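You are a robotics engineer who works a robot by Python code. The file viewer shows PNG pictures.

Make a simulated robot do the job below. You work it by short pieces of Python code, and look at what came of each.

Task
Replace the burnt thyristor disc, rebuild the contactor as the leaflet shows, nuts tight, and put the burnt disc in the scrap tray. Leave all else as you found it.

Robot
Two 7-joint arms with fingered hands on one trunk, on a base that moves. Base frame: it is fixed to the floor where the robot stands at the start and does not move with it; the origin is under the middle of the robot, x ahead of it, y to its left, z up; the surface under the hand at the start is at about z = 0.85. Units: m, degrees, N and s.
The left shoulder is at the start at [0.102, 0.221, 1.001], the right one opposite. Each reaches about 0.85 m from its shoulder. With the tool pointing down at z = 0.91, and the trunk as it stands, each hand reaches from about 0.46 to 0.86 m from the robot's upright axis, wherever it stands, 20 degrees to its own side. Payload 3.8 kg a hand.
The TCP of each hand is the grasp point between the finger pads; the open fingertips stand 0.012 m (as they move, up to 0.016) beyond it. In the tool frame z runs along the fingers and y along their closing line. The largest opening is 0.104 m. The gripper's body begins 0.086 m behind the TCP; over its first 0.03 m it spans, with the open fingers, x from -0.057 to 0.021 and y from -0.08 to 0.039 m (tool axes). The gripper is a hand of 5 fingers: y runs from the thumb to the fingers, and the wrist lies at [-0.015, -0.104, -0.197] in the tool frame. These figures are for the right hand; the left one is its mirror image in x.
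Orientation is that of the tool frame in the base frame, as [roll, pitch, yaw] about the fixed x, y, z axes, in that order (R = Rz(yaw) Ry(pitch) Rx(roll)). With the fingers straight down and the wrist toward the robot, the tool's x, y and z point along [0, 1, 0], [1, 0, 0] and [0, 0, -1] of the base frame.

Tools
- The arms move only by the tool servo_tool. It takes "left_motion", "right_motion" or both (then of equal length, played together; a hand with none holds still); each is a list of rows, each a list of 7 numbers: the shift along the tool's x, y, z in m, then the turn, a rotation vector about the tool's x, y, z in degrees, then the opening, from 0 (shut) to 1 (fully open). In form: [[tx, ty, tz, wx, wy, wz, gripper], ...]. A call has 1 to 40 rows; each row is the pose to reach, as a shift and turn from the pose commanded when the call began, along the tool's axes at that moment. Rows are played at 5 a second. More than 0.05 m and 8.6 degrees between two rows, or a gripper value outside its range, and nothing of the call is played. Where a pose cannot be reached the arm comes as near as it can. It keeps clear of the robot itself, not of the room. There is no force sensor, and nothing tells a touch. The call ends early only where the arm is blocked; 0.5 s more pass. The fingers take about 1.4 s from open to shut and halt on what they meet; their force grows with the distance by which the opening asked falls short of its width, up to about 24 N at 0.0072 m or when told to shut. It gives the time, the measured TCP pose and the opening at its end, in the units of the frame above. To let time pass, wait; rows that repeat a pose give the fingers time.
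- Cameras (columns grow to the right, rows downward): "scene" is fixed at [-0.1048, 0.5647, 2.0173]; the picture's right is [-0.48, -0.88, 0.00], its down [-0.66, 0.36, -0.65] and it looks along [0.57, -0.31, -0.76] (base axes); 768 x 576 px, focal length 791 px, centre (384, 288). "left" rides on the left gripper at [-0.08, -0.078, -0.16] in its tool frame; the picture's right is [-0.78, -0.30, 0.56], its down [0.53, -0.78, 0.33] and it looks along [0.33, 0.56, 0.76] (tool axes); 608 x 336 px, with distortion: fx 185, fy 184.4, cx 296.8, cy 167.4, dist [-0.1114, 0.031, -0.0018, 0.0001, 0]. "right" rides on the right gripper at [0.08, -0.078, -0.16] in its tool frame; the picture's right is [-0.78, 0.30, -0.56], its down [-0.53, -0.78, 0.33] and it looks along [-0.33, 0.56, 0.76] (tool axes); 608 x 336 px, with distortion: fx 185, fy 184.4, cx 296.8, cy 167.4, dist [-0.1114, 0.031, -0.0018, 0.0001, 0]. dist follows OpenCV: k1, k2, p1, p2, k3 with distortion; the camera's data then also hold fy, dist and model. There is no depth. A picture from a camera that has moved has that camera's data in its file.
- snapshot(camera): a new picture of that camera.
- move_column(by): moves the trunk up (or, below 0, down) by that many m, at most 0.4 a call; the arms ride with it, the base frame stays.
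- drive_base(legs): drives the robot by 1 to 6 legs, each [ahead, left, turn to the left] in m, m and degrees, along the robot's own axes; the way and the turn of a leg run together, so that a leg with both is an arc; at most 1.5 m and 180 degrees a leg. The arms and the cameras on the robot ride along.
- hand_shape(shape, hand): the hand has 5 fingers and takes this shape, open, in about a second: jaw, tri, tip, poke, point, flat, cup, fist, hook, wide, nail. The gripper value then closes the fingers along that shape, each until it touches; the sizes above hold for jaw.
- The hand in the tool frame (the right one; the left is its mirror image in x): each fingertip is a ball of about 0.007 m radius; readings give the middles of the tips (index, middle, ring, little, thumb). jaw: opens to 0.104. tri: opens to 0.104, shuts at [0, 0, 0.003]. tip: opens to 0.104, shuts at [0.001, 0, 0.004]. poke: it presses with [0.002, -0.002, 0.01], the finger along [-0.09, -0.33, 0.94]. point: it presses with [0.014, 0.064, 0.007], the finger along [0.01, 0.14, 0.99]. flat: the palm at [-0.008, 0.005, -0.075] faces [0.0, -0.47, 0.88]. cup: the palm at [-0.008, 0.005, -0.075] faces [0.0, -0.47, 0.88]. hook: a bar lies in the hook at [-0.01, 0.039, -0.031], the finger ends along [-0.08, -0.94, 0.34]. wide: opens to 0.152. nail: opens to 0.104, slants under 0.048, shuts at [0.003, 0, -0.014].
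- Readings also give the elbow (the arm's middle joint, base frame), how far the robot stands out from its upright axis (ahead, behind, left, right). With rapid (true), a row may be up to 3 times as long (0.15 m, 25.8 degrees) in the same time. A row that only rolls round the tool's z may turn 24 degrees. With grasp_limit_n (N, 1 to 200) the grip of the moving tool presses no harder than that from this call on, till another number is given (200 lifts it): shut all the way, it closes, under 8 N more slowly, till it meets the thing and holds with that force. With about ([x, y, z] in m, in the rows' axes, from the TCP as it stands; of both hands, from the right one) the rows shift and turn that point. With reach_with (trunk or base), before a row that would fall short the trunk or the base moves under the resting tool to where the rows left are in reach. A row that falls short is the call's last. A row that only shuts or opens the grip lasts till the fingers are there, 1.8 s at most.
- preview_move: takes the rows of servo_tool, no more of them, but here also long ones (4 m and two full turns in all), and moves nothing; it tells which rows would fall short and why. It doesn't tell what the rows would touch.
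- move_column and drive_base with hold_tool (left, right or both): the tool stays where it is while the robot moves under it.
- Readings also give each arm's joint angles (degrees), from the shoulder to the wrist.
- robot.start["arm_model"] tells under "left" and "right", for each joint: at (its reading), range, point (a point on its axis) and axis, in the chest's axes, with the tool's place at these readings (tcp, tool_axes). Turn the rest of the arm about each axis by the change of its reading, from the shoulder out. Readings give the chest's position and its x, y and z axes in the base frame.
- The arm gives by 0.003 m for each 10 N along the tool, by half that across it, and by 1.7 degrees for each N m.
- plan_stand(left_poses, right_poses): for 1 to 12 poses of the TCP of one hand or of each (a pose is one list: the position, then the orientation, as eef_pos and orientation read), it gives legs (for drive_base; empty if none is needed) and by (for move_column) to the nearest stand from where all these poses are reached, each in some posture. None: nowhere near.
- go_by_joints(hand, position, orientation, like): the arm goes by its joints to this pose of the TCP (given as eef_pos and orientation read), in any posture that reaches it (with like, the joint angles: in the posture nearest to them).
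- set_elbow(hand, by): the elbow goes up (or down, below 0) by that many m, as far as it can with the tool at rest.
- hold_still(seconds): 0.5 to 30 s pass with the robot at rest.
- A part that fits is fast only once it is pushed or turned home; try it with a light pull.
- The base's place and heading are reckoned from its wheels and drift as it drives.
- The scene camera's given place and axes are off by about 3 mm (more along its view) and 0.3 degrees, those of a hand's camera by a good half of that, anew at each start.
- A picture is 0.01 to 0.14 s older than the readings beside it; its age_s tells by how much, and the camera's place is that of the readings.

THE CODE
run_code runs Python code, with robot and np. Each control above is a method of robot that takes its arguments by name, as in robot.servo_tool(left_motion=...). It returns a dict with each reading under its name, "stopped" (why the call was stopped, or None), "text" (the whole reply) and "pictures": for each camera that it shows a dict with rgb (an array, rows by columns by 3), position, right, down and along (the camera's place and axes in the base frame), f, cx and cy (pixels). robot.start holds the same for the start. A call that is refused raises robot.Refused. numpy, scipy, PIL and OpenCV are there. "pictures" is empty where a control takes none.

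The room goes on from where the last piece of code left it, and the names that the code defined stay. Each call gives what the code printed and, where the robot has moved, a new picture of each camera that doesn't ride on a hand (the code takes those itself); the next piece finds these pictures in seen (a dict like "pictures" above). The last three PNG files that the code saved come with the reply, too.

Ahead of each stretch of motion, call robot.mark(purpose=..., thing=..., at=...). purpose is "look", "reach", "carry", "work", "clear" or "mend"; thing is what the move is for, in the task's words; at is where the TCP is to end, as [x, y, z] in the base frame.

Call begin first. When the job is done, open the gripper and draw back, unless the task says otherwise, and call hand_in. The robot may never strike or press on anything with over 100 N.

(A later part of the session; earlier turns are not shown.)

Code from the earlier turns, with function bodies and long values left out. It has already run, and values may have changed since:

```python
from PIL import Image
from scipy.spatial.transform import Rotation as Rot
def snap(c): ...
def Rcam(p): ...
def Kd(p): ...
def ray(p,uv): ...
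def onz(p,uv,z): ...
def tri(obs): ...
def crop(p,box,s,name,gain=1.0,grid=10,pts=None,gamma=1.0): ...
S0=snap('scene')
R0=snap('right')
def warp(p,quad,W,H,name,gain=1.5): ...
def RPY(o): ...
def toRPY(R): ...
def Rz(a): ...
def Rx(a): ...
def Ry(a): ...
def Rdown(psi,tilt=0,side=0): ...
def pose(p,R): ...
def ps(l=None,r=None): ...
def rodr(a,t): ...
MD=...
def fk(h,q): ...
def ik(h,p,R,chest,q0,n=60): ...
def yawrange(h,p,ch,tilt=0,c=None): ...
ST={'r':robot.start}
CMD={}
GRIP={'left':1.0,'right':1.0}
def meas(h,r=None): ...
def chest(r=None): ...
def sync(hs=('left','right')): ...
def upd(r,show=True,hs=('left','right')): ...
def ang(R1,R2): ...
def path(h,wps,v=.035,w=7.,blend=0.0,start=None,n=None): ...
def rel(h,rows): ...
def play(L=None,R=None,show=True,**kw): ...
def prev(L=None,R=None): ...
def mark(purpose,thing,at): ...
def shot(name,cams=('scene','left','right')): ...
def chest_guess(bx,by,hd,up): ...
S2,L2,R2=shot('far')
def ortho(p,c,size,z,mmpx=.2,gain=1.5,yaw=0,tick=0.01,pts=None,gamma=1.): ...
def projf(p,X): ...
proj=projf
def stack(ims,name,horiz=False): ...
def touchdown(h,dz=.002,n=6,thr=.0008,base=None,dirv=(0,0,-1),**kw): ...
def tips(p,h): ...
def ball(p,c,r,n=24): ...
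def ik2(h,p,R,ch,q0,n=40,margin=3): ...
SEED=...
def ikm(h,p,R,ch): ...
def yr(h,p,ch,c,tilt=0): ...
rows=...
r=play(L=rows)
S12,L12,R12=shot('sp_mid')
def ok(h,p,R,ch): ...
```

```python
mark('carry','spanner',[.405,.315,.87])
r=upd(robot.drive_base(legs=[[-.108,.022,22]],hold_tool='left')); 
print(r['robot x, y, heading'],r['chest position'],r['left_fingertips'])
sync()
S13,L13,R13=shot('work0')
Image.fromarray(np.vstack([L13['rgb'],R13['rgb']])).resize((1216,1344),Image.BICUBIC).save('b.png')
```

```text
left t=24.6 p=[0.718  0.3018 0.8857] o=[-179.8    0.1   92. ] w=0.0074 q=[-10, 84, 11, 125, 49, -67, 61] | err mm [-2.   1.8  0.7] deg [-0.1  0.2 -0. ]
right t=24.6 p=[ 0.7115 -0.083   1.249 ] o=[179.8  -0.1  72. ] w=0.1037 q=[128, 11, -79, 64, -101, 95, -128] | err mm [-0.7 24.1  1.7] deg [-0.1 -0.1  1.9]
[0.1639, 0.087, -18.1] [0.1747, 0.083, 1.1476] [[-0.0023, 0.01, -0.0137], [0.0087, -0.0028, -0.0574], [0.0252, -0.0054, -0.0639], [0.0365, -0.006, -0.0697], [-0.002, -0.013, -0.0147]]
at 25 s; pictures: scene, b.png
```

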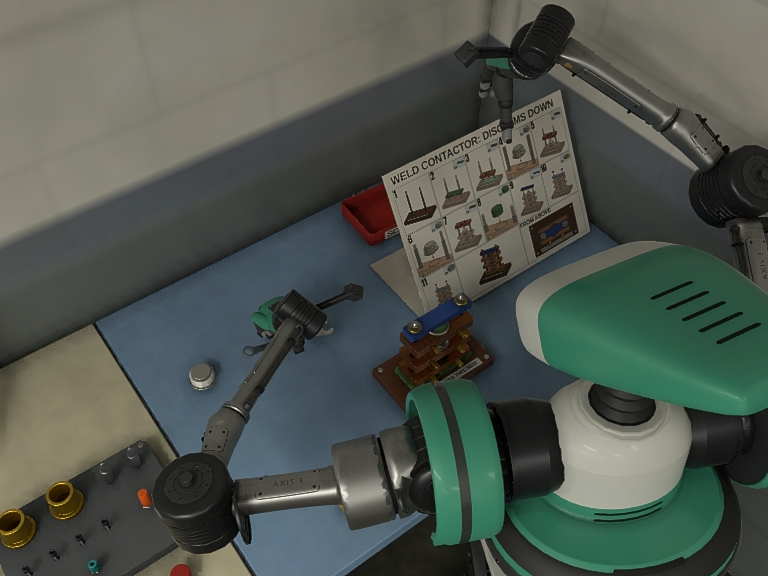

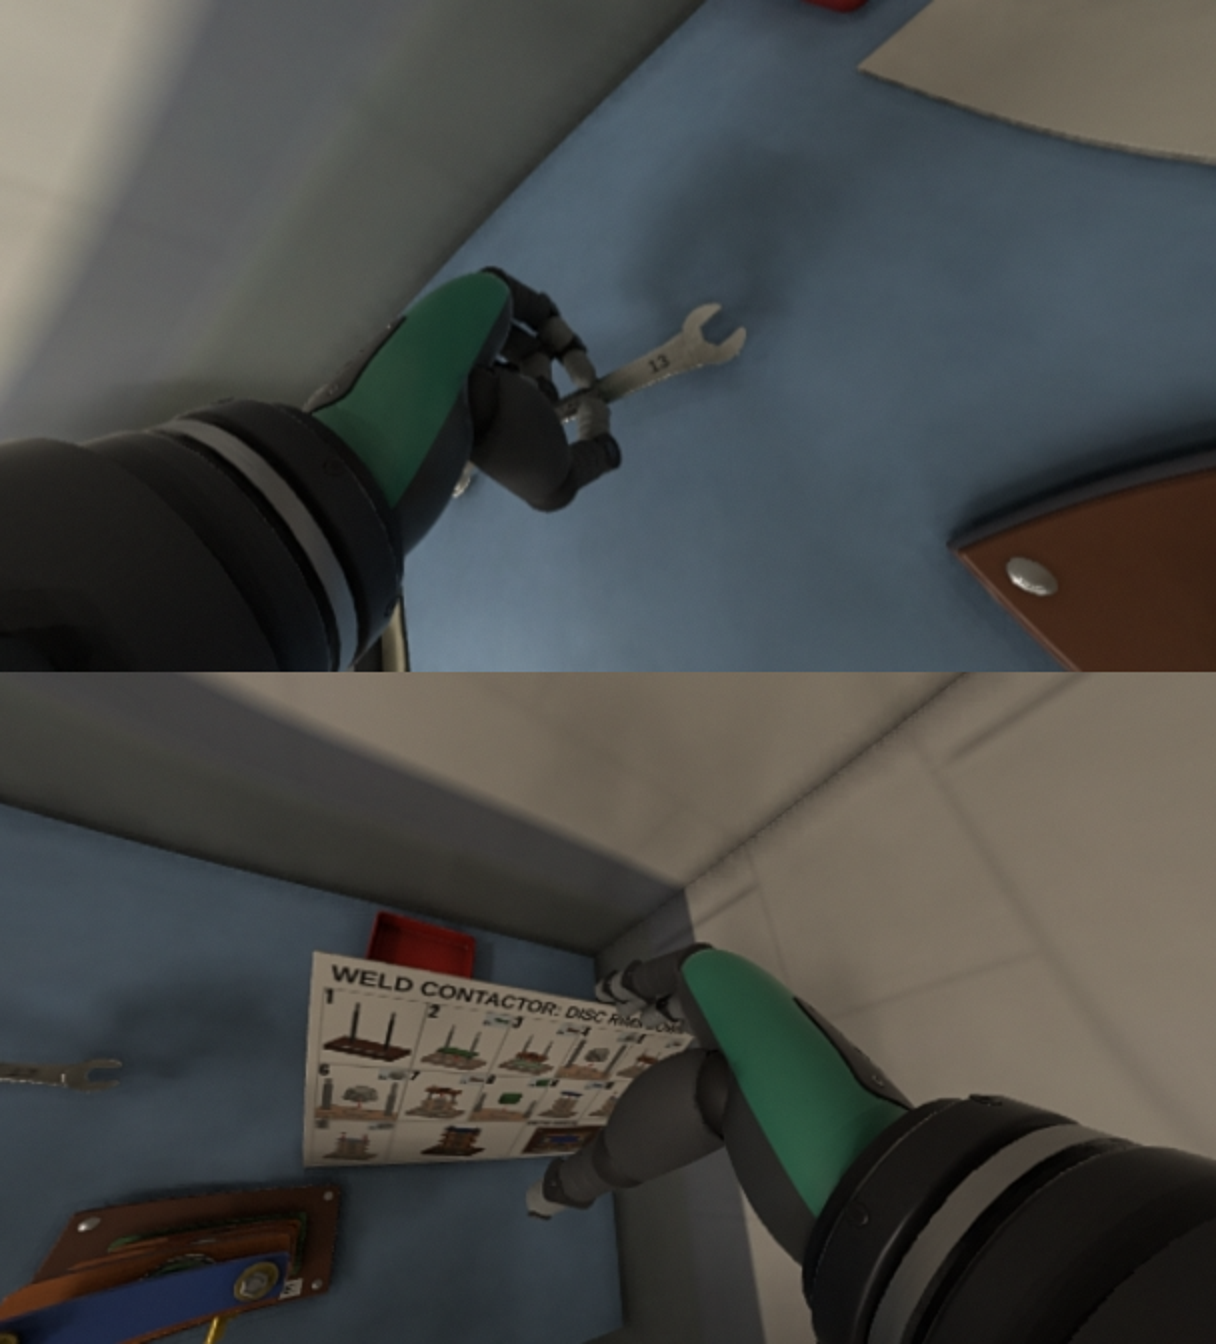

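```python
print(r['text']); print(r['stopped'])
```

```text
time_s: 24.6
left_eef_pos: [0.718, 0.3018, 0.8857]
left_orientation: [-179.8, 0.1, 92.0]
left_gripper_width: 0.0074
left_shape: nail
left_fingertips: [[-0.0023, 0.01, -0.0137], [0.0087, -0.0028, -0.0574], [0.0252, -0.0054, -0.0639], [0.0365, -0.006, -0.0697], [-0.002, -0.013, -0.0147]]
left_joint angles: [-10.3, 83.5, 10.7, 125.0, 48.6, -66.7, 61.1]
left_elbow: [0.3898, 0.5536, 1.105]
right_eef_pos: [0.7115, -0.083, 1.249]
right_orientation: [179.8, -0.1, 72.0]
right_gripper_width: 0.1037
right_shape: jaw
right_fingertips: [[0.0065, 0.0581, 0.0031], [-0.0108, 0.0589, 0.0038], [-0.0277, 0.0593, -0.0001], [-0.0436, 0.0576, -0.02], [0.0, -0.0583, 0.0015]]
right_joint angles: [127.6, 10.6, -78.6, 63.9, -101.4, 95.3, -128.0]
right_elbow: [0.3747, -0.2424, 1.2902]
trunk travel left (down, up): [-0.22, 0.236]
robot x, y, heading: [0.1639, 0.087, -18.1]
stands out: [0.648, 0.378, 0.583, 0.337]
chest position: [0.1747, 0.083, 1.1476]
chest axes: [[0.9407, -0.3064, -0.1456], [0.3096, 0.9509, -0.0005], [0.1386, -0.0446, 0.9893]]
cut short: leg 1
None
at 25 s; pictures: none, as the robot has not moved
```

```python
for uv in [(197,528),(143,441),(143,498),(181,570),(135,455)]: print(uv,onz(S0,uv,.87))
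def plan_leg(tx,ty,th,cur=None):
    x,y,h=cur or ST['r']['robot x, y, heading']; d=th-h; b=Rz(-(h+d/2))@np.array([tx-x,ty-y,0]); s=np.sinc(np.radians(d/2)/np.pi)
    return [float(b[0]/s),float(b[1]/s),float(d)]
cur=(.160,.088,-18.05)
leg=plan_leg(.045,.115,-4,cur); print(leg)
hrel=Rz(-cur[2])@(meas('left')[0]-[cur[0],cur[1],0])
for f in (0,.25,.5,.75,1):
    h=cur[2]+leg[2]*f; b=np.array([cur[0],cur[1],0])+Rz(cur[2]+leg[2]*f/2)@np.array([leg[0]*f,leg[1]*f,0]); t=b+Rz(h)@hrel; psi=92+leg[2]*f
    print(f,t,'ring',t+Rz(psi)@[.085,0,0])
for b in [(.045,.115,-4,.22),(.045,.115,-4,.15)]:
    ch=chest_guess(*b)
    print(b,'R nutR',yr('right',[.569,.05,1.02],ch,90),'R nutL',yr('right',[.557,.145,1.02],ch,90),'R tab',yr('right',[.5,-.15,.85],ch,98),yr('right',[.55,-.28,.85],ch,98),'L nutL',yr('left',[.557,.145,1.02],ch,70),'L ring',yr('left',[.46,.04,1.02],ch,10),'L rest',yr('left',[.405,.315,.855],ch,97),yr('left',[.405,.315,.92],ch,97),'L disc',yr('left',[.742,.463,.86],ch,110),'L seat',yr('left',[.563,.097,.91],ch,97),yr('left',[.563,.097,1.05],ch,97))
```

```text
(197, 528) [0.4768 0.5691 0.87  ]
(143, 441) [0.6615 0.5951 0.87  ]
(143, 498) [0.5638 0.6259 0.87  ]
(181, 570) [0.4269 0.6119 0.87  ]
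(135, 455) [0.6428 0.6143 0.87  ]
[-0.11833722011064982, 0.004520713016913063, 14.05]
0 [0.718  0.3018 0.8857] ring [0.715  0.3867 0.8857]
0.25 [0.6758 0.345  0.8857] ring [0.6676 0.4296 0.8857]
0.5 [0.631  0.3855 0.8857] ring [0.6176 0.4694 0.8857]
0.75 [0.5837 0.4232 0.8857] ring [0.5652 0.5062 0.8857]
1 [0.5341 0.4579 0.8857] ring [0.5106 0.5396 0.8857]
(0.045, 0.115, -4, 0.22) R nutR [-30, 130] R nutL [10, 140] R tab [-52, 118] [-52, 98] L nutL [-80, 220] L ring [-140, 160] L rest [-53, 187] None L disc [80, 140] L seat [-43, 187] [-53, 197]
(0.045, 0.115, -4, 0.15) R nutR [-30, 130] R nutL [0, 140] R tab [-52, 118] [-52, 98] L nutL [-10, 90] L ring [-140, 160] L rest None None L disc [50, 170] L seat [-53, 207] [-53, 197]
at 25 s; pictures: none, as the robot has not moved
```

```python
mark('carry','spanner',[.405,.315,.87])
r=upd(robot.drive_base(legs=[plan_leg(.035,.10,0,cur)])); sync()
print(r['robot x, y, heading'],r['chest position'],r['left_fingertips'],r['text'][-60:])
S13,L13,R13=shot('work0')
Image.fromarray(np.vstack([L13['rgb'],R13['rgb']])).resize((1216,1344),Image.BICUBIC).save('b.png')
```

```text
left t=26.6 p=[0.502  0.4733 0.8856] o=[-179.7    0.1  109.7] w=0.0074 q=[-10, 83, 11, 125, 48, -67, 61] | err mm [-216.   171.5   -0.1] deg [-0.   0.1 17.7]
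right t=26.6 p=[0.6111 0.1047 1.2461] o=[179.9  -0.1  89.7] w=0.1039 q=[128, 11, -79, 64, -101, 95, -128] | err mm [-100.4  187.7   -2.9] deg [ 0.   0.1 17.7]
[0.0357, 0.1019, -0.5] [0.0507, 0.0998, 1.1466] [[-0.0023, 0.01, -0.0137], [0.0087, -0.0028, -0.0574], [0.0252, -0.0054, -0.0639], [0.0365, -0.006, -0.0697], [-0.002, -0.013, -0.0147]] -0.1474], [0.0065, 1.0, -0.0002], [0.1474, -0.0008, 0.9891]]
at 27 s; pictures: scene, b.png
```

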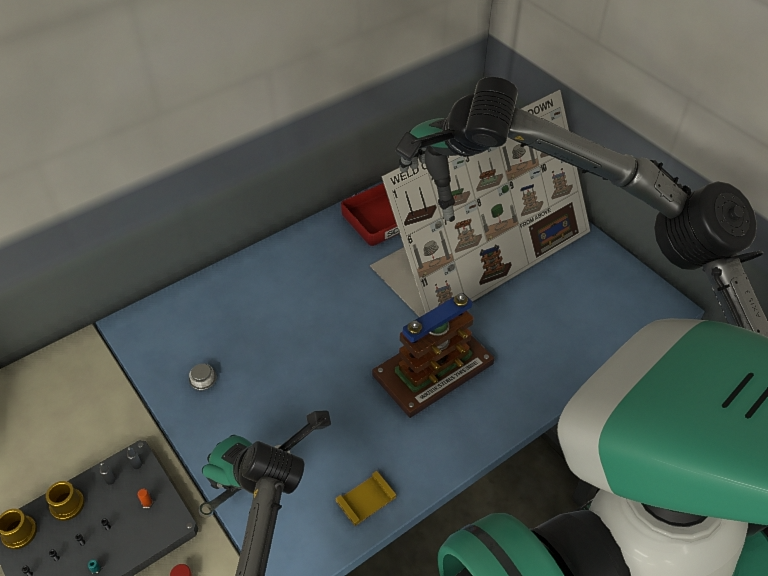

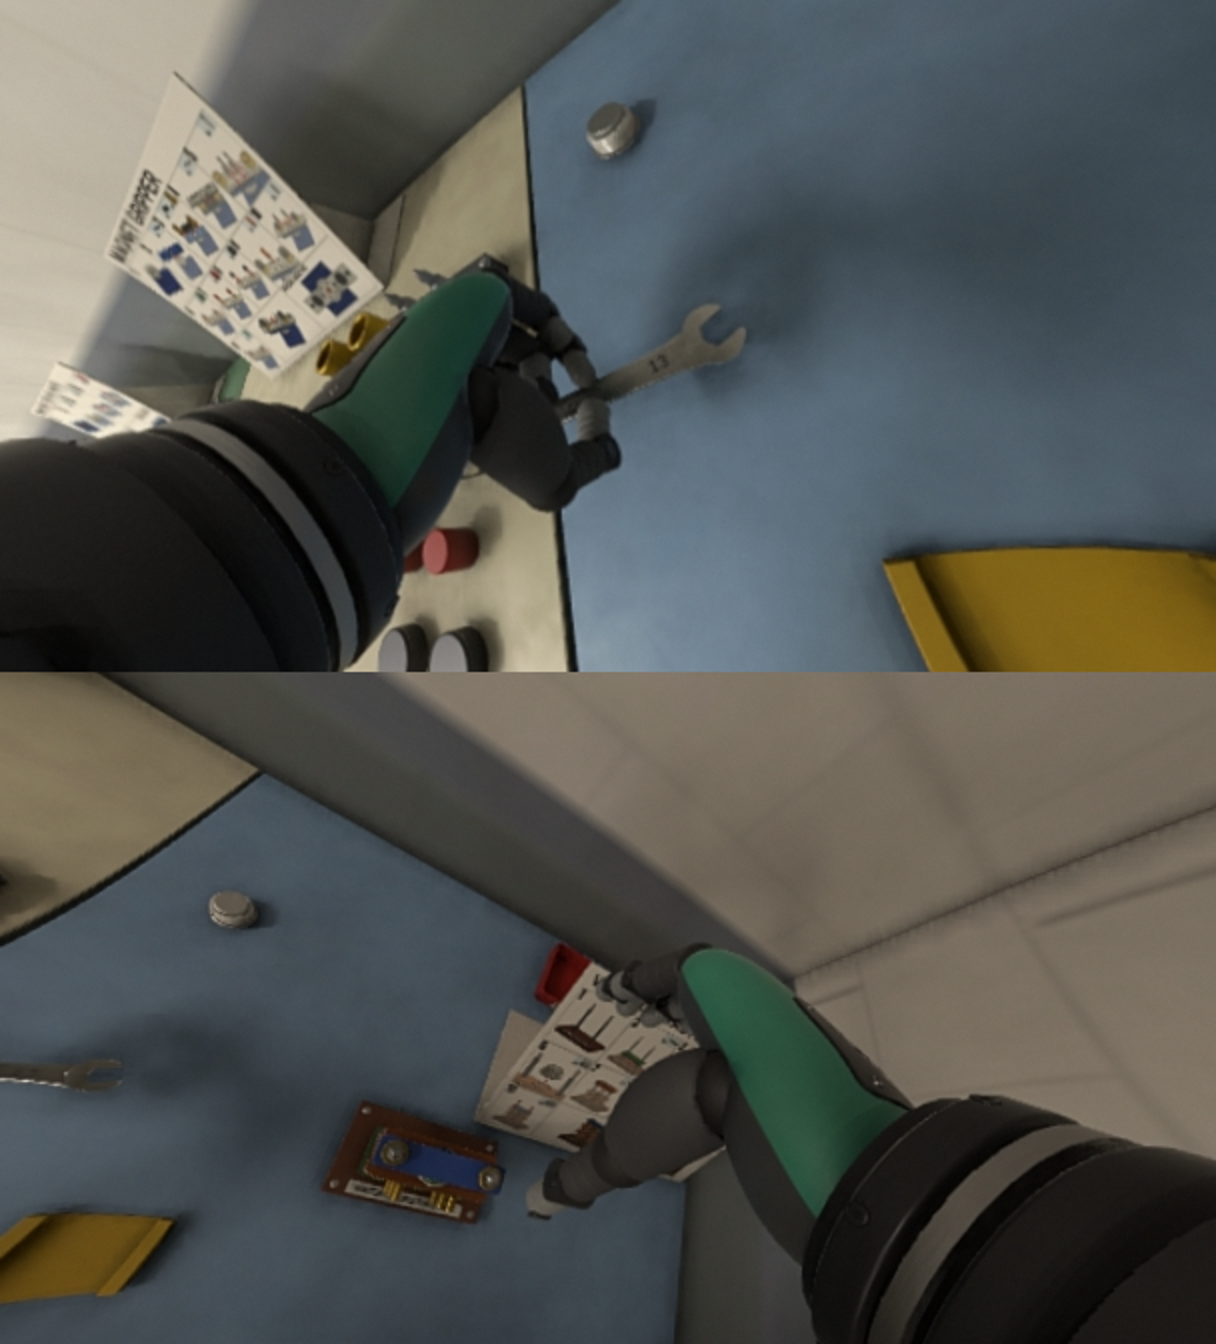

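```python
stack([crop(S13,(325,460,410,535),8,None,1.4),crop(S13,(190,480,245,525),10,None,1.7)],'a.png',True)
stack([crop(L13,(430,260,608,336),6,None,1.6),crop(R13,(0,260,100,325),8,None,1.9)],'b.png')
stack([crop(L13,(330,140,385,195),10,None,1.6),crop(R13,(10,180,75,220),10,None,1.9)],'c.png',True)
```

```text
at 27 s; pictures: a.png, b.png, c.png
```

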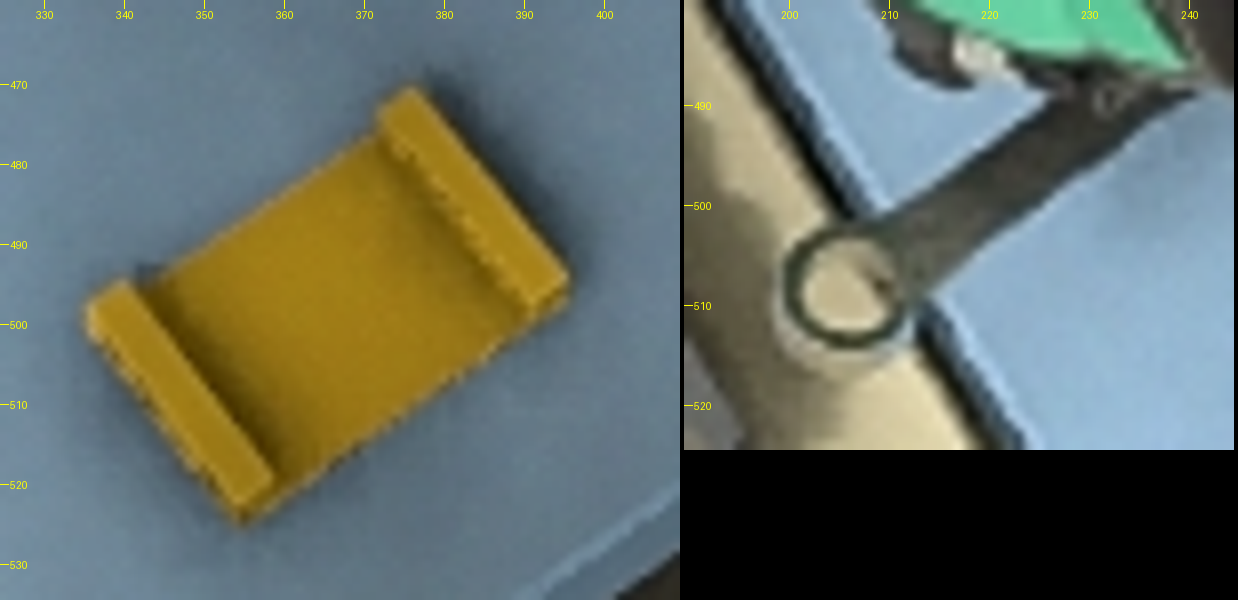

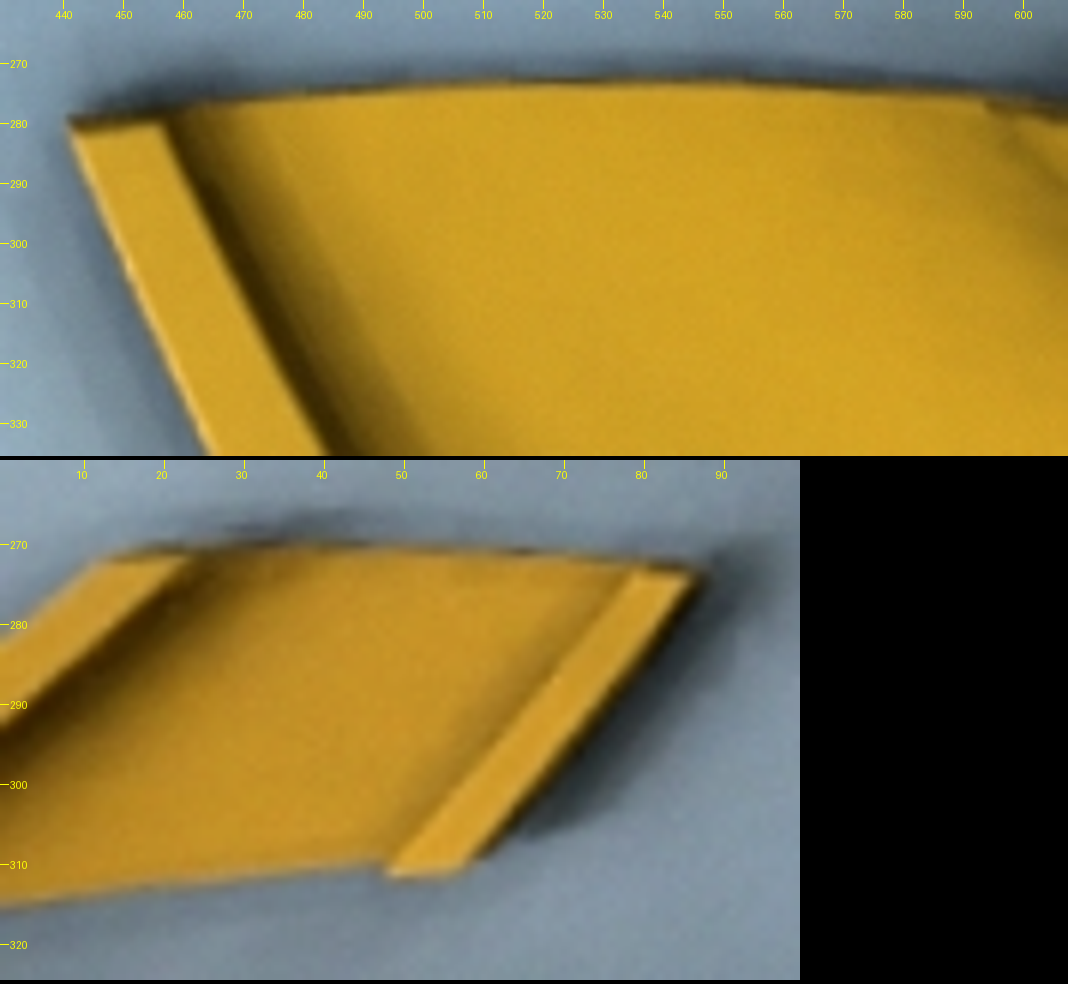

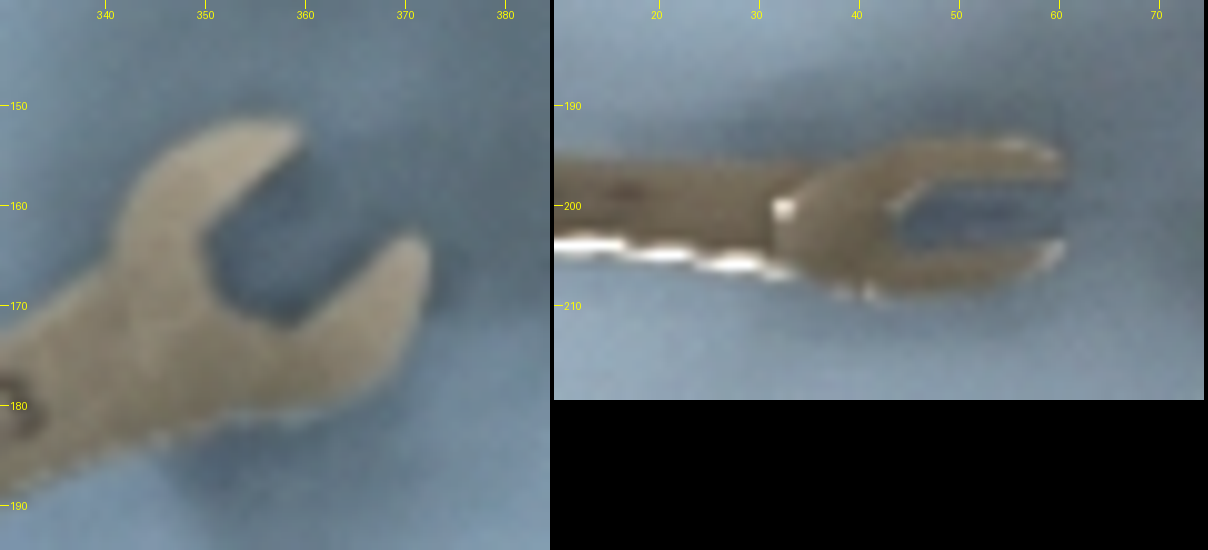

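```python
for n,o in [('BLo',[(S13,(335.3,497.5)),(L13,(441.5,282)),(R13,(12,272.3))]),('BLi',[(S13,(340.2,494.3)),(L13,(456,280)),(R13,(23.5,271.5))]),('BRo',[(S13,(376.3,470)),(R13,(87,274))]),('BRi',[(S13,(371.7,473.6)),(R13,(78.5,273.5))]),('FRo',[(S13,(395.8,493.8)),(R13,(57,311.3))]),('FRi',[(S13,(390.8,497.8)),(R13,(47.5,311.5))])]:
    print(n,tri(o), 'S on .86',onz(S13,o[0][1],.860))
print('FLo',onz(S13,(354,522.3),.86),'FLo bottom',onz(S13,(355,525.3),.85),onz(S13,(355,525.3),.853))
P,R=meas('left')
for n,o in [('tip far',[(L13,(359.3,153)),(R13,(60.5,196))]),('tip near',[(L13,(371.3,163.3)),(R13,(60.3,204.3))]),('13',[(L13,(328.5,181.5)),(R13,(10,199.5))])]:
    X,e=tri(o); print(n,X,e,'tool',R.T@(X-P))
for z in (.90,.91,.92): 
    X=onz(S13,(205.7,508.5),z); print('ring',X,R.T@(X-P))
```

```text
BLo (array([0.4232, 0.363 , 0.8633]), [array([-0.61,  0.51]), array([5.87, 6.58]), array([ 3.48, -3.57])]) S on .86 [0.425  0.3612 0.86  ]
BLi (array([0.4248, 0.354 , 0.8626]), [array([-0.78,  0.47]), array([6.13, 6.65]), array([ 3.3 , -3.16])]) S on .86 [0.4262 0.352  0.86  ]
BRo (array([0.432 , 0.2828, 0.8669]), [array([0.73, 0.07]), array([-0.3 , -0.53])]) S on .86 [0.4359 0.2821 0.86  ]
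BRi (array([0.4299, 0.2931, 0.868 ]), [array([0.26, 0.03]), array([-0.11, -0.19])]) S on .86 [0.4339 0.2916 0.86  ]
FRo (array([0.3809, 0.2758, 0.8678]), [array([0.68, 0.02]), array([-0.33, -0.52])]) S on .86 [0.3847 0.2748 0.86  ]
FRi (array([0.3796, 0.2857, 0.866 ]), [array([0.55, 0.02]), array([-0.27, -0.42])]) S on .86 [0.3826 0.285  0.86  ]
FLo [0.3744 0.3543 0.86  ] FLo bottom [0.3735 0.3534 0.85  ] [0.3723 0.3539 0.853 ]
tip far [0.5355 0.403  0.8898] [array([2.02, 0.43]), array([-0.91, -0.75])] tool [-0.0775  0.0079 -0.0041]
tip near [0.5235 0.3944 0.8865] [array([2.83, 0.88]), array([-1.02, -1.1 ])] tool [-0.0815 -0.0064 -0.0008]
13 [0.5105 0.4315 0.9039] [array([0.6 , 0.04]), array([-0.56, -0.18])] tool [-0.0422 -0.0062 -0.0182]
ring [0.4845 0.5469 0.9   ] [ 0.0752  0.0083 -0.0146]
ring [0.4792 0.5471 0.91  ] [ 0.0771  0.0033 -0.0246]
ring [0.474  0.5473 0.92  ] [ 0.079  -0.0017 -0.0345]
at 27 s; pictures: none, as the robot has not moved
```

```python
mark('carry','spanner',[.402,.337,.855])
r=upd(robot.move_column(by=0.10,hold_tool='left')); sync()
print(r['text'])
```

```text
left t=29.9 p=[0.5015 0.4734 0.8854] o=[-179.7    0.1  109.7] w=0.0073 q=[-52, 113, 19, 112, 38, -41, 95] | err mm [-0.5  0.1 -0.2] deg [0. 0. 0.]
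right t=29.9 p=[0.61   0.1042 1.3467] o=[179.9   0.   89.7] w=0.1039 q=[123, 7, -83, 56, -99, 91, -132] | err mm [ -1.1  -0.5 100.6] deg [-0.1  0.   0. ]
time_s: 29.9
left_eef_pos: [0.5015, 0.4734, 0.8854]
left_orientation: [-179.7, 0.1, 109.7]
left_gripper_width: 0.0073
left_shape: nail
left_fingertips: [[-0.0023, 0.01, -0.0137], [0.0087, -0.0028, -0.0574], [0.0252, -0.0054, -0.0639], [0.0365, -0.006, -0.0697], [-0.002, -0.013, -0.0147]]
left_joint angles: [-51.7, 113.2, 18.9, 112.5, 37.6, -40.6, 94.9]
left_elbow: [0.1837, 0.5834, 1.2926]
right_eef_pos: [0.61, 0.1042, 1.3467]
right_orientation: [179.9, 0.0, 89.7]
right_gripper_width: 0.1039
right_shape: jaw
right_fingertips: [[0.0065, 0.0581, 0.0031], [-0.0108, 0.0589, 0.0038], [-0.0277, 0.0593, -0.0001], [-0.0436, 0.0576, -0.02], [0.0, -0.0583, 0.0015]]
right_joint angles: [123.2, 7.3, -82.8, 55.5, -99.1, 91.2, -132.3]
right_elbow: [0.3148, -0.1316, 1.3971]
trunk travel left (down, up): [-0.32, 0.136]
robot x, y, heading: [0.0358, 0.1018, -0.5]
stands out: [0.65, 0.372, 0.563, 0.361]
chest position: [0.0221, 0.0996, 1.2468]
chest axes: [[0.9986, -0.0067, -0.0523], [0.0066, 1.0, -0.0002], [0.0523, -0.0001, 0.9986]]
at 30 s; pictures: scene
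```

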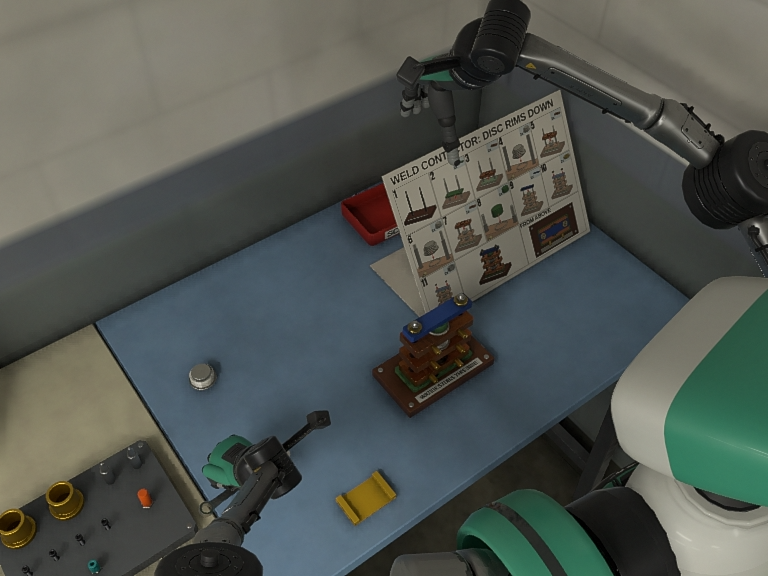

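```python
REST=np.array([.404,.318,.862]); U=Rz(97.7)@[1,0,0]
Rp=Rdown(97.7,0,-7); pin=np.array([-.002,-.002,-.010])
tgt=REST+.019*U+[0,0,.0045]-Rp@pin; print(tgt)
rows=path('left',[(tgt+[0.012,0.012,.026],Rp,0.,.028),(tgt+[0,0,.014],Rp,0.,.01)],blend=1.)
print(prev(L=rows+[(tgt,Rp,0.)]))
mark('carry','spanner',tgt)
r=play(L=rows)
print(r['left_elbow'])
S14,L14,R14=shot('rest_hover')
crop(L14,(200,120,420,290),6,'c.png',1.5)
ortho(L14,REST,(.09,.2),.862,.17,1.5,yaw=7.7).save('b.png')
```

```text
[0.4033 0.3379 0.8563]
every row is in reach
left fingertips at the last pose, as now bent (base frame): [[0.413, 0.337, 0.871], [0.397, 0.353, 0.912], [0.393, 0.369, 0.917], [0.391, 0.381, 0.92], [0.39, 0.335, 0.872]]
left t=32.1 p=[0.4005 0.3364 0.8706] o=[179.8   7.2  97.7] w=0.0073 q=[-56, 113, 16, 135, 12, -48, 115] | err mm [-2.8 -1.5  0.3] deg [-0.2 -0.2  0. ]
[0.1876, 0.5834, 1.2833]
at 32 s; pictures: scene, c.png, b.png
```

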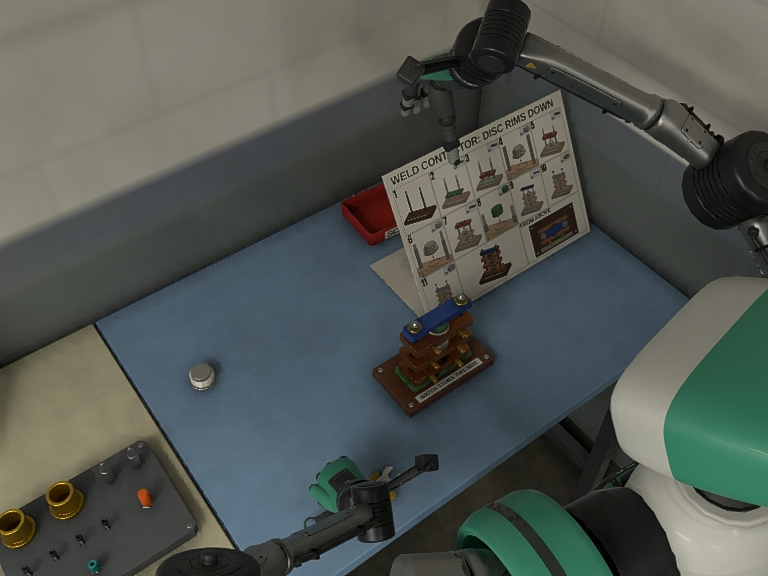

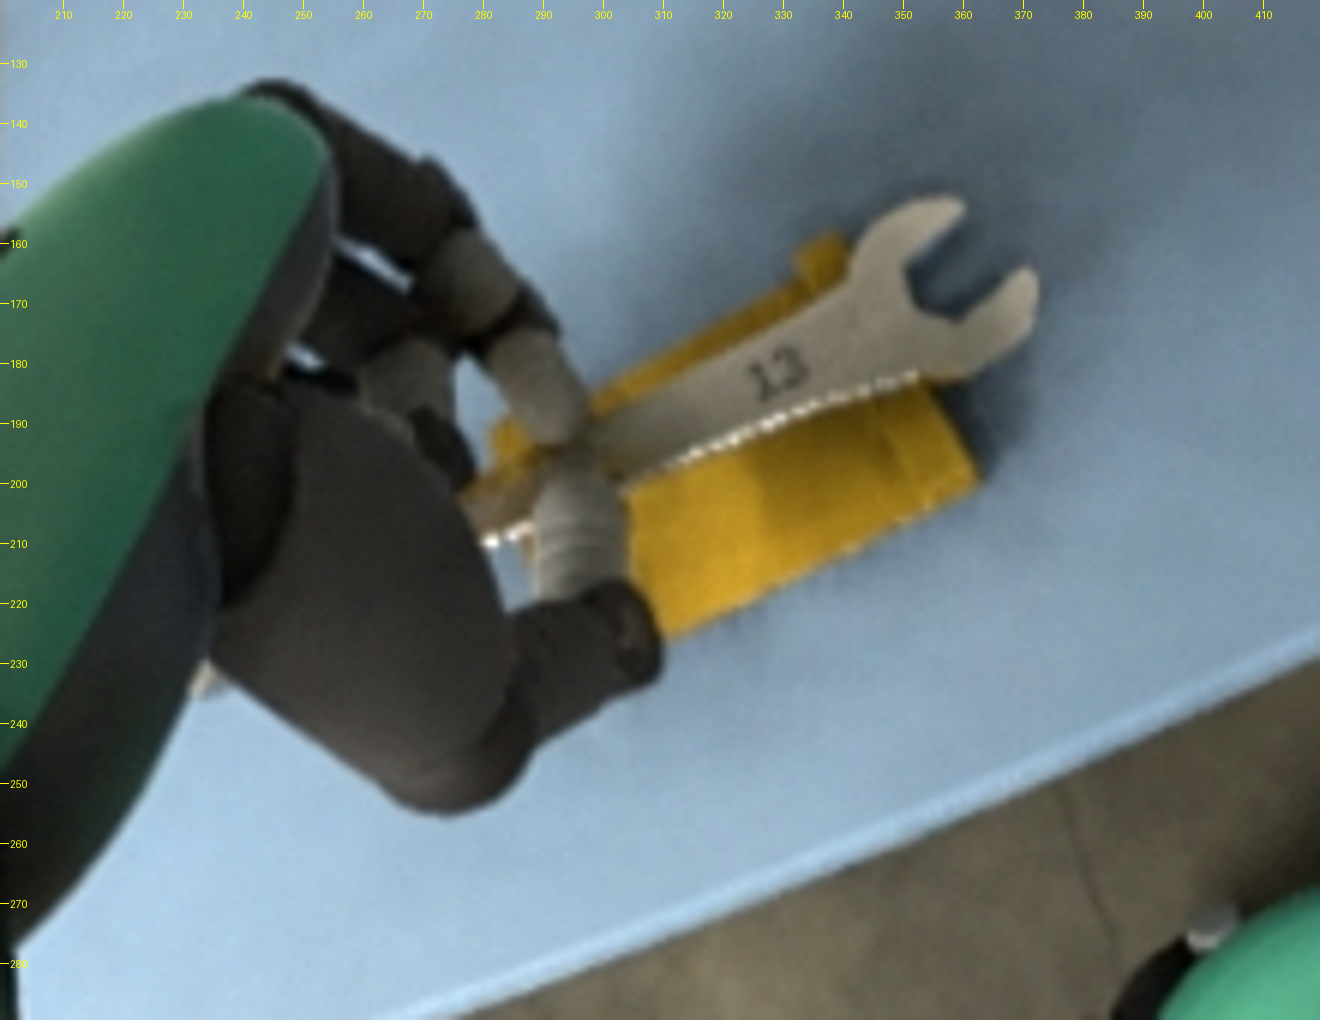

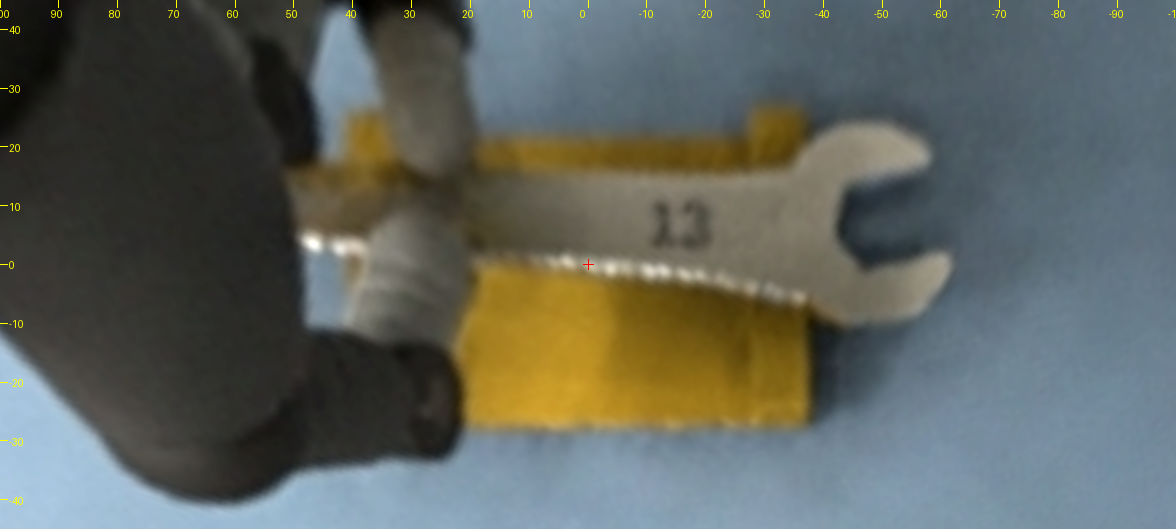

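```python
tgt2=tgt+[0.001,0.001,-.0005]
mark('carry','spanner',tgt2)
r=play(L=path('left',[(tgt2,Rp,0.,.005)]))
S15,L15,R15=shot('rest_down')
mark('clear','spanner',tgt2+[0,0,.035])
Rg=Rdown(97.7)
r=play(L=[(tgt2,Rp,.28)]+path('left',[(tgt2+[0,0,.012],Rp,.3,.008),(REST-.012*U+[0,0,.032],Rg,.3,.015)],start=(tgt2,Rp,.28),blend=.7))
S16,L16,R16=shot('rest_free')
stack([ortho(p,REST,(.07,.2),.866,.17,1.5,yaw=7.7) for p in (L15,L16,S16)],'b.png')
```

```text
left t=33.4 p=[0.4029 0.3381 0.8559] o=[179.9   7.2  97.7] w=0.0078 q=[-58, 119, 14, 133, 9, -46, 123] | err mm [-1.4 -0.8  0.1] deg [-0.2 -0.1  0. ]
left t=36.3 p=[0.4059 0.305  0.8941] o=[-179.8    0.    97.7] w=0.0319 q=[-55, 130, 22, 138, 25, -58, 120] | err mm [ 0.3 -1.1  0.1] deg [-0.   0.2  0. ]
at 36 s; pictures: scene, b.png
```

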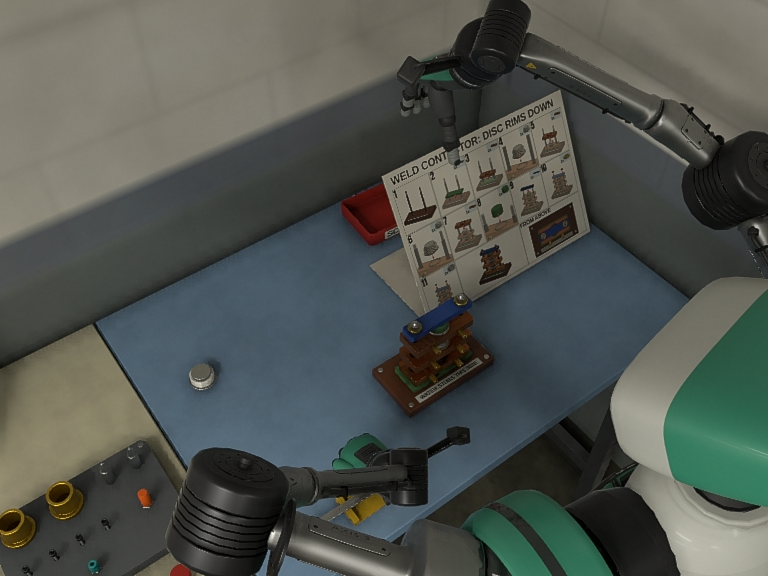

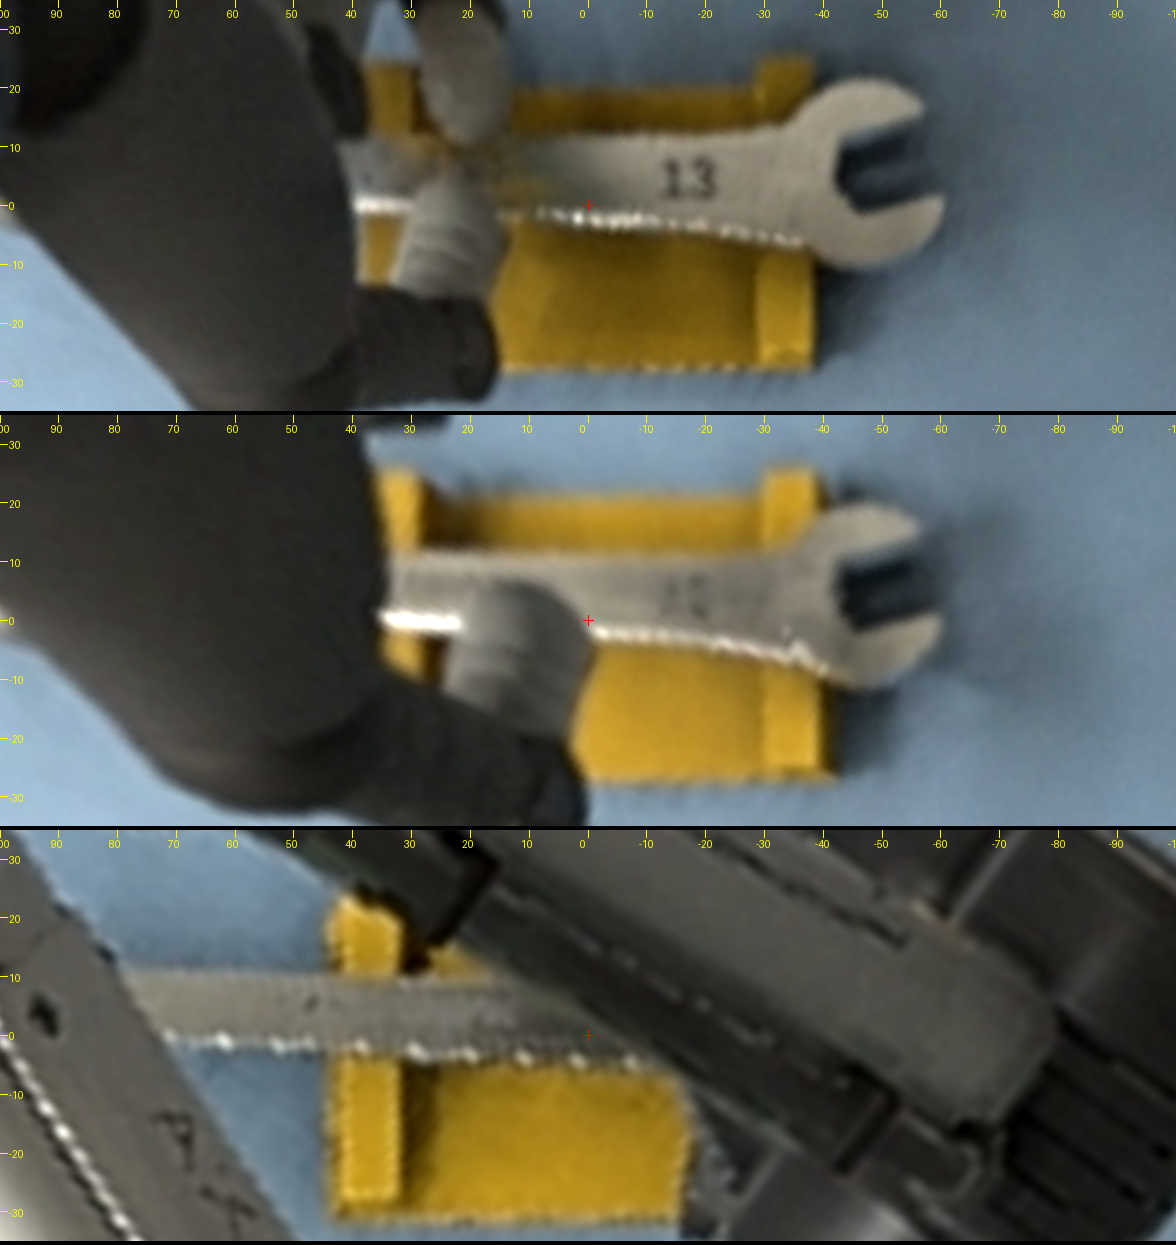

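```python
N=Rz(7.7)@[1,0,0]
gp=REST-.013*U+.0033*N; gp[2]=.8665; Rg=Rdown(95.1)
mark('reach','spanner',gp)
r=upd(robot.hand_shape(shape='jaw',hand='left'),hs=('left',)); GRIP['left']=1.0
rows=[(CMD['left'][0],CMD['left'][1],.45)]+path('left',[(gp+[0,0,.014],Rg,.32,.008),(gp,Rg,.28,.005)],start=(*CMD['left'],.45))
r=play(L=rows,grasp_limit_n=200)
print(r['left_fingertips'])
S17,L17,R17=shot('rest_grasp')
crop(L17,(200,120,420,290),6,'c.png',1.5,pts=proj(L17,np.vstack([ball(L17,tips(L17,'left')[i],.007) for i in (0,1,2,4)])))
ortho(L17,REST,(.07,.2),.866,.17,1.5,yaw=7.7).save('b.png')
```

```text
left t=37.2 p=[0.406  0.3052 0.894 ] o=[-179.8    0.1   97.7] w=0.0961 q=[-55, 130, 22, 138, 25, -58, 120] | err mm [ 0.4 -0.9  0. ] deg [-0.1  0.2 -0. ]
left t=40.1 p=[0.4081 0.3048 0.8658] o=[-179.8    0.1   95.2] w=0.0299 q=[-62, 131, 23, 134, 19, -56, 122] | err mm [-0.9 -0.8 -0.7] deg [-0.1  0.2  0.1]
[[-0.0064, 0.0218, 0.0031], [0.0108, 0.0218, 0.0041], [0.0261, 0.0216, 0.0006], [0.043, 0.0243, -0.0116], [-0.0003, -0.022, 0.0033]]
at 40 s; pictures: scene, c.png, b.png
```

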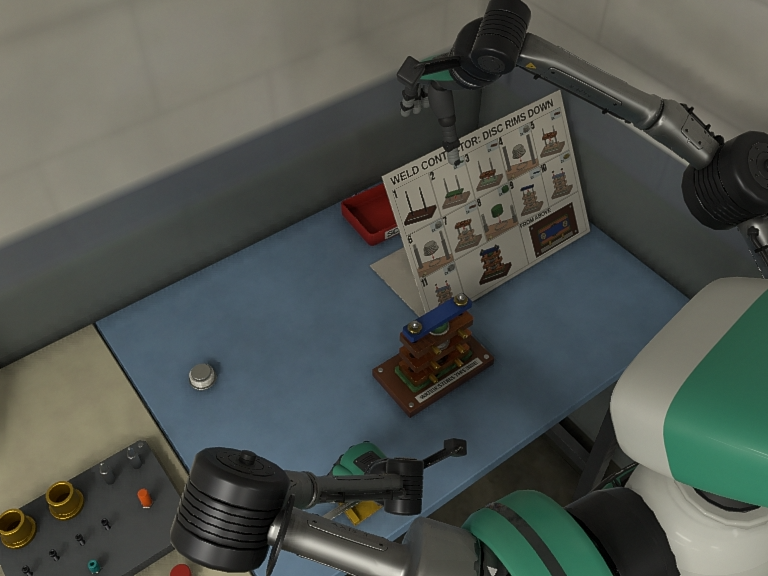

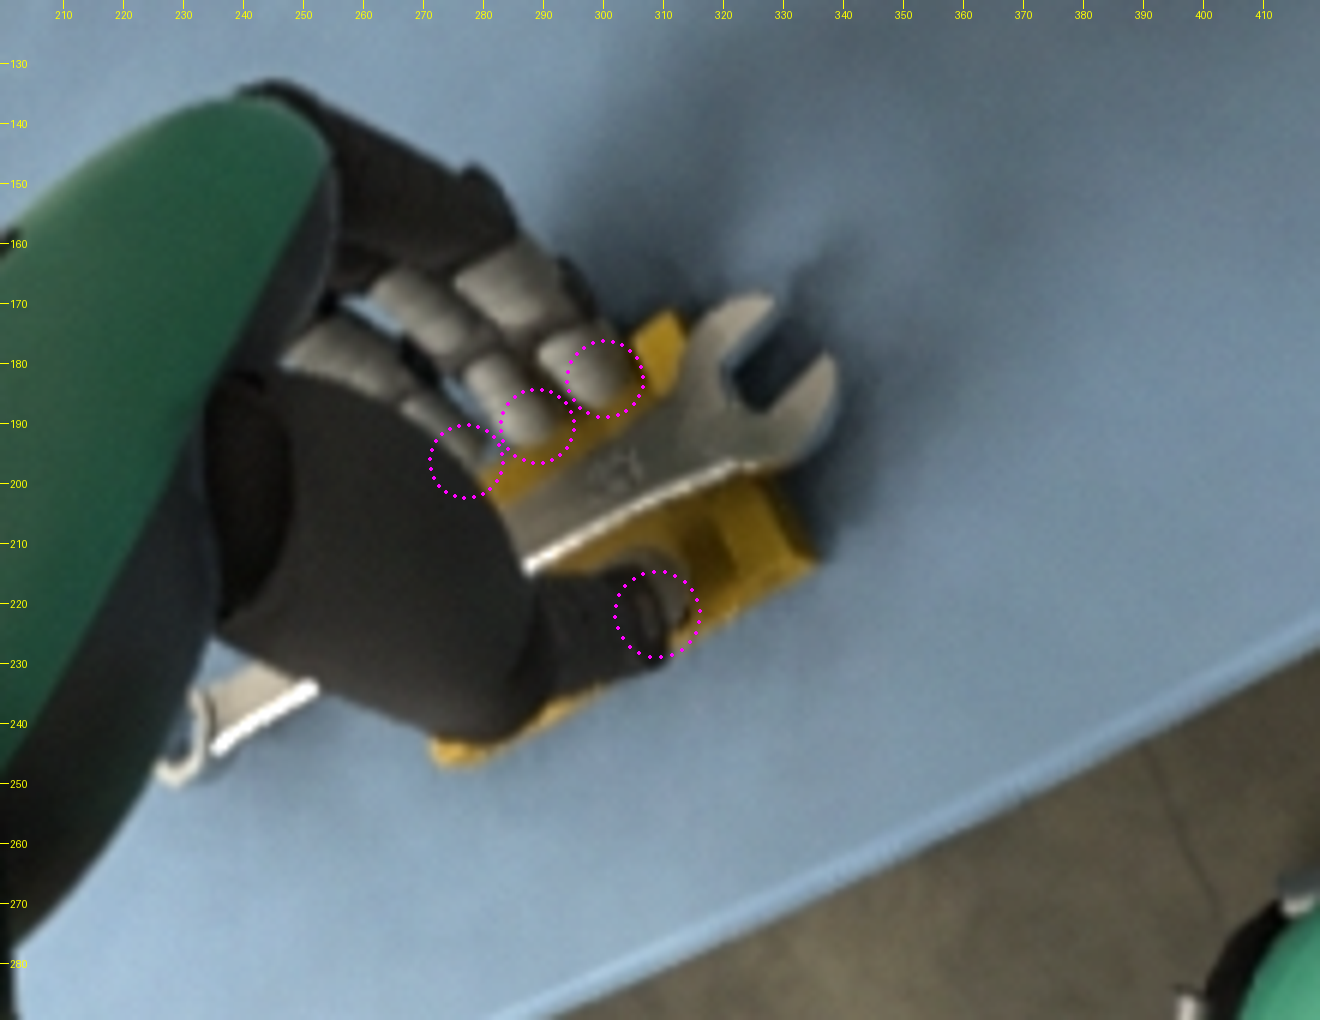

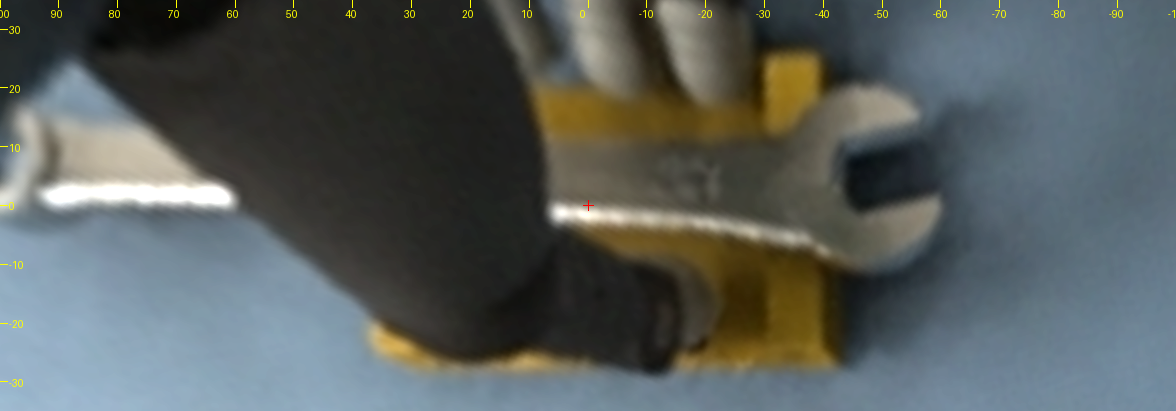

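```python
p=gp+[0,0,-.001]
mark('reach','spanner',p)
r=play(L=[(p,Rg,.2),(p,Rg,0.)])
print(r['left_fingertips'])
S18,L18,R18=shot('rest_shut')
mark('carry','spanner',p+[0.02,-0.01,.045])
rows=path('left',[(p+[0,0,.02],Rg,0.,.01),(p+[0.025,-0.01,.05],Rg,0.,.02)],blend=.7)
r=play(L=rows)
print(r['left_fingertips'])
S19,L19,R19=shot('rest_lift')
stack([crop(q,(200,150,360,270),7,None,1.5) for q in (L18,L19)],'c.png')
```

```text
left t=41.4 p=[0.4086 0.3049 0.8653] o=[-179.8    0.1   95.2] w=0.0134 q=[-62, 131, 23, 134, 19, -56, 122] | err mm [-0.4 -0.7 -0.2] deg [-0.1  0.2  0.1]
[[-0.0062, 0.0127, 0.0026], [0.0106, 0.0129, 0.003], [0.0272, 0.0122, -0.0002], [0.0417, 0.0138, -0.0128], [0.0001, -0.0092, 0.0004]]
left t=43.1 p=[0.4327 0.2945 0.9166] o=[-179.8    0.1   95.2] w=0.0038 q=[-54, 133, 25, 134, 31, -53, 116] | err mm [-1.3 -1.1  1.1] deg [-0.1  0.2  0.1]
[[-0.0072, 0.0103, 0.0025], [0.0111, 0.0056, 0.0039], [0.0273, 0.0041, 0.0003], [0.0429, 0.0056, -0.0119], [-0.001, -0.0044, 0.0009]]
at 43 s; pictures: scene, c.png
```

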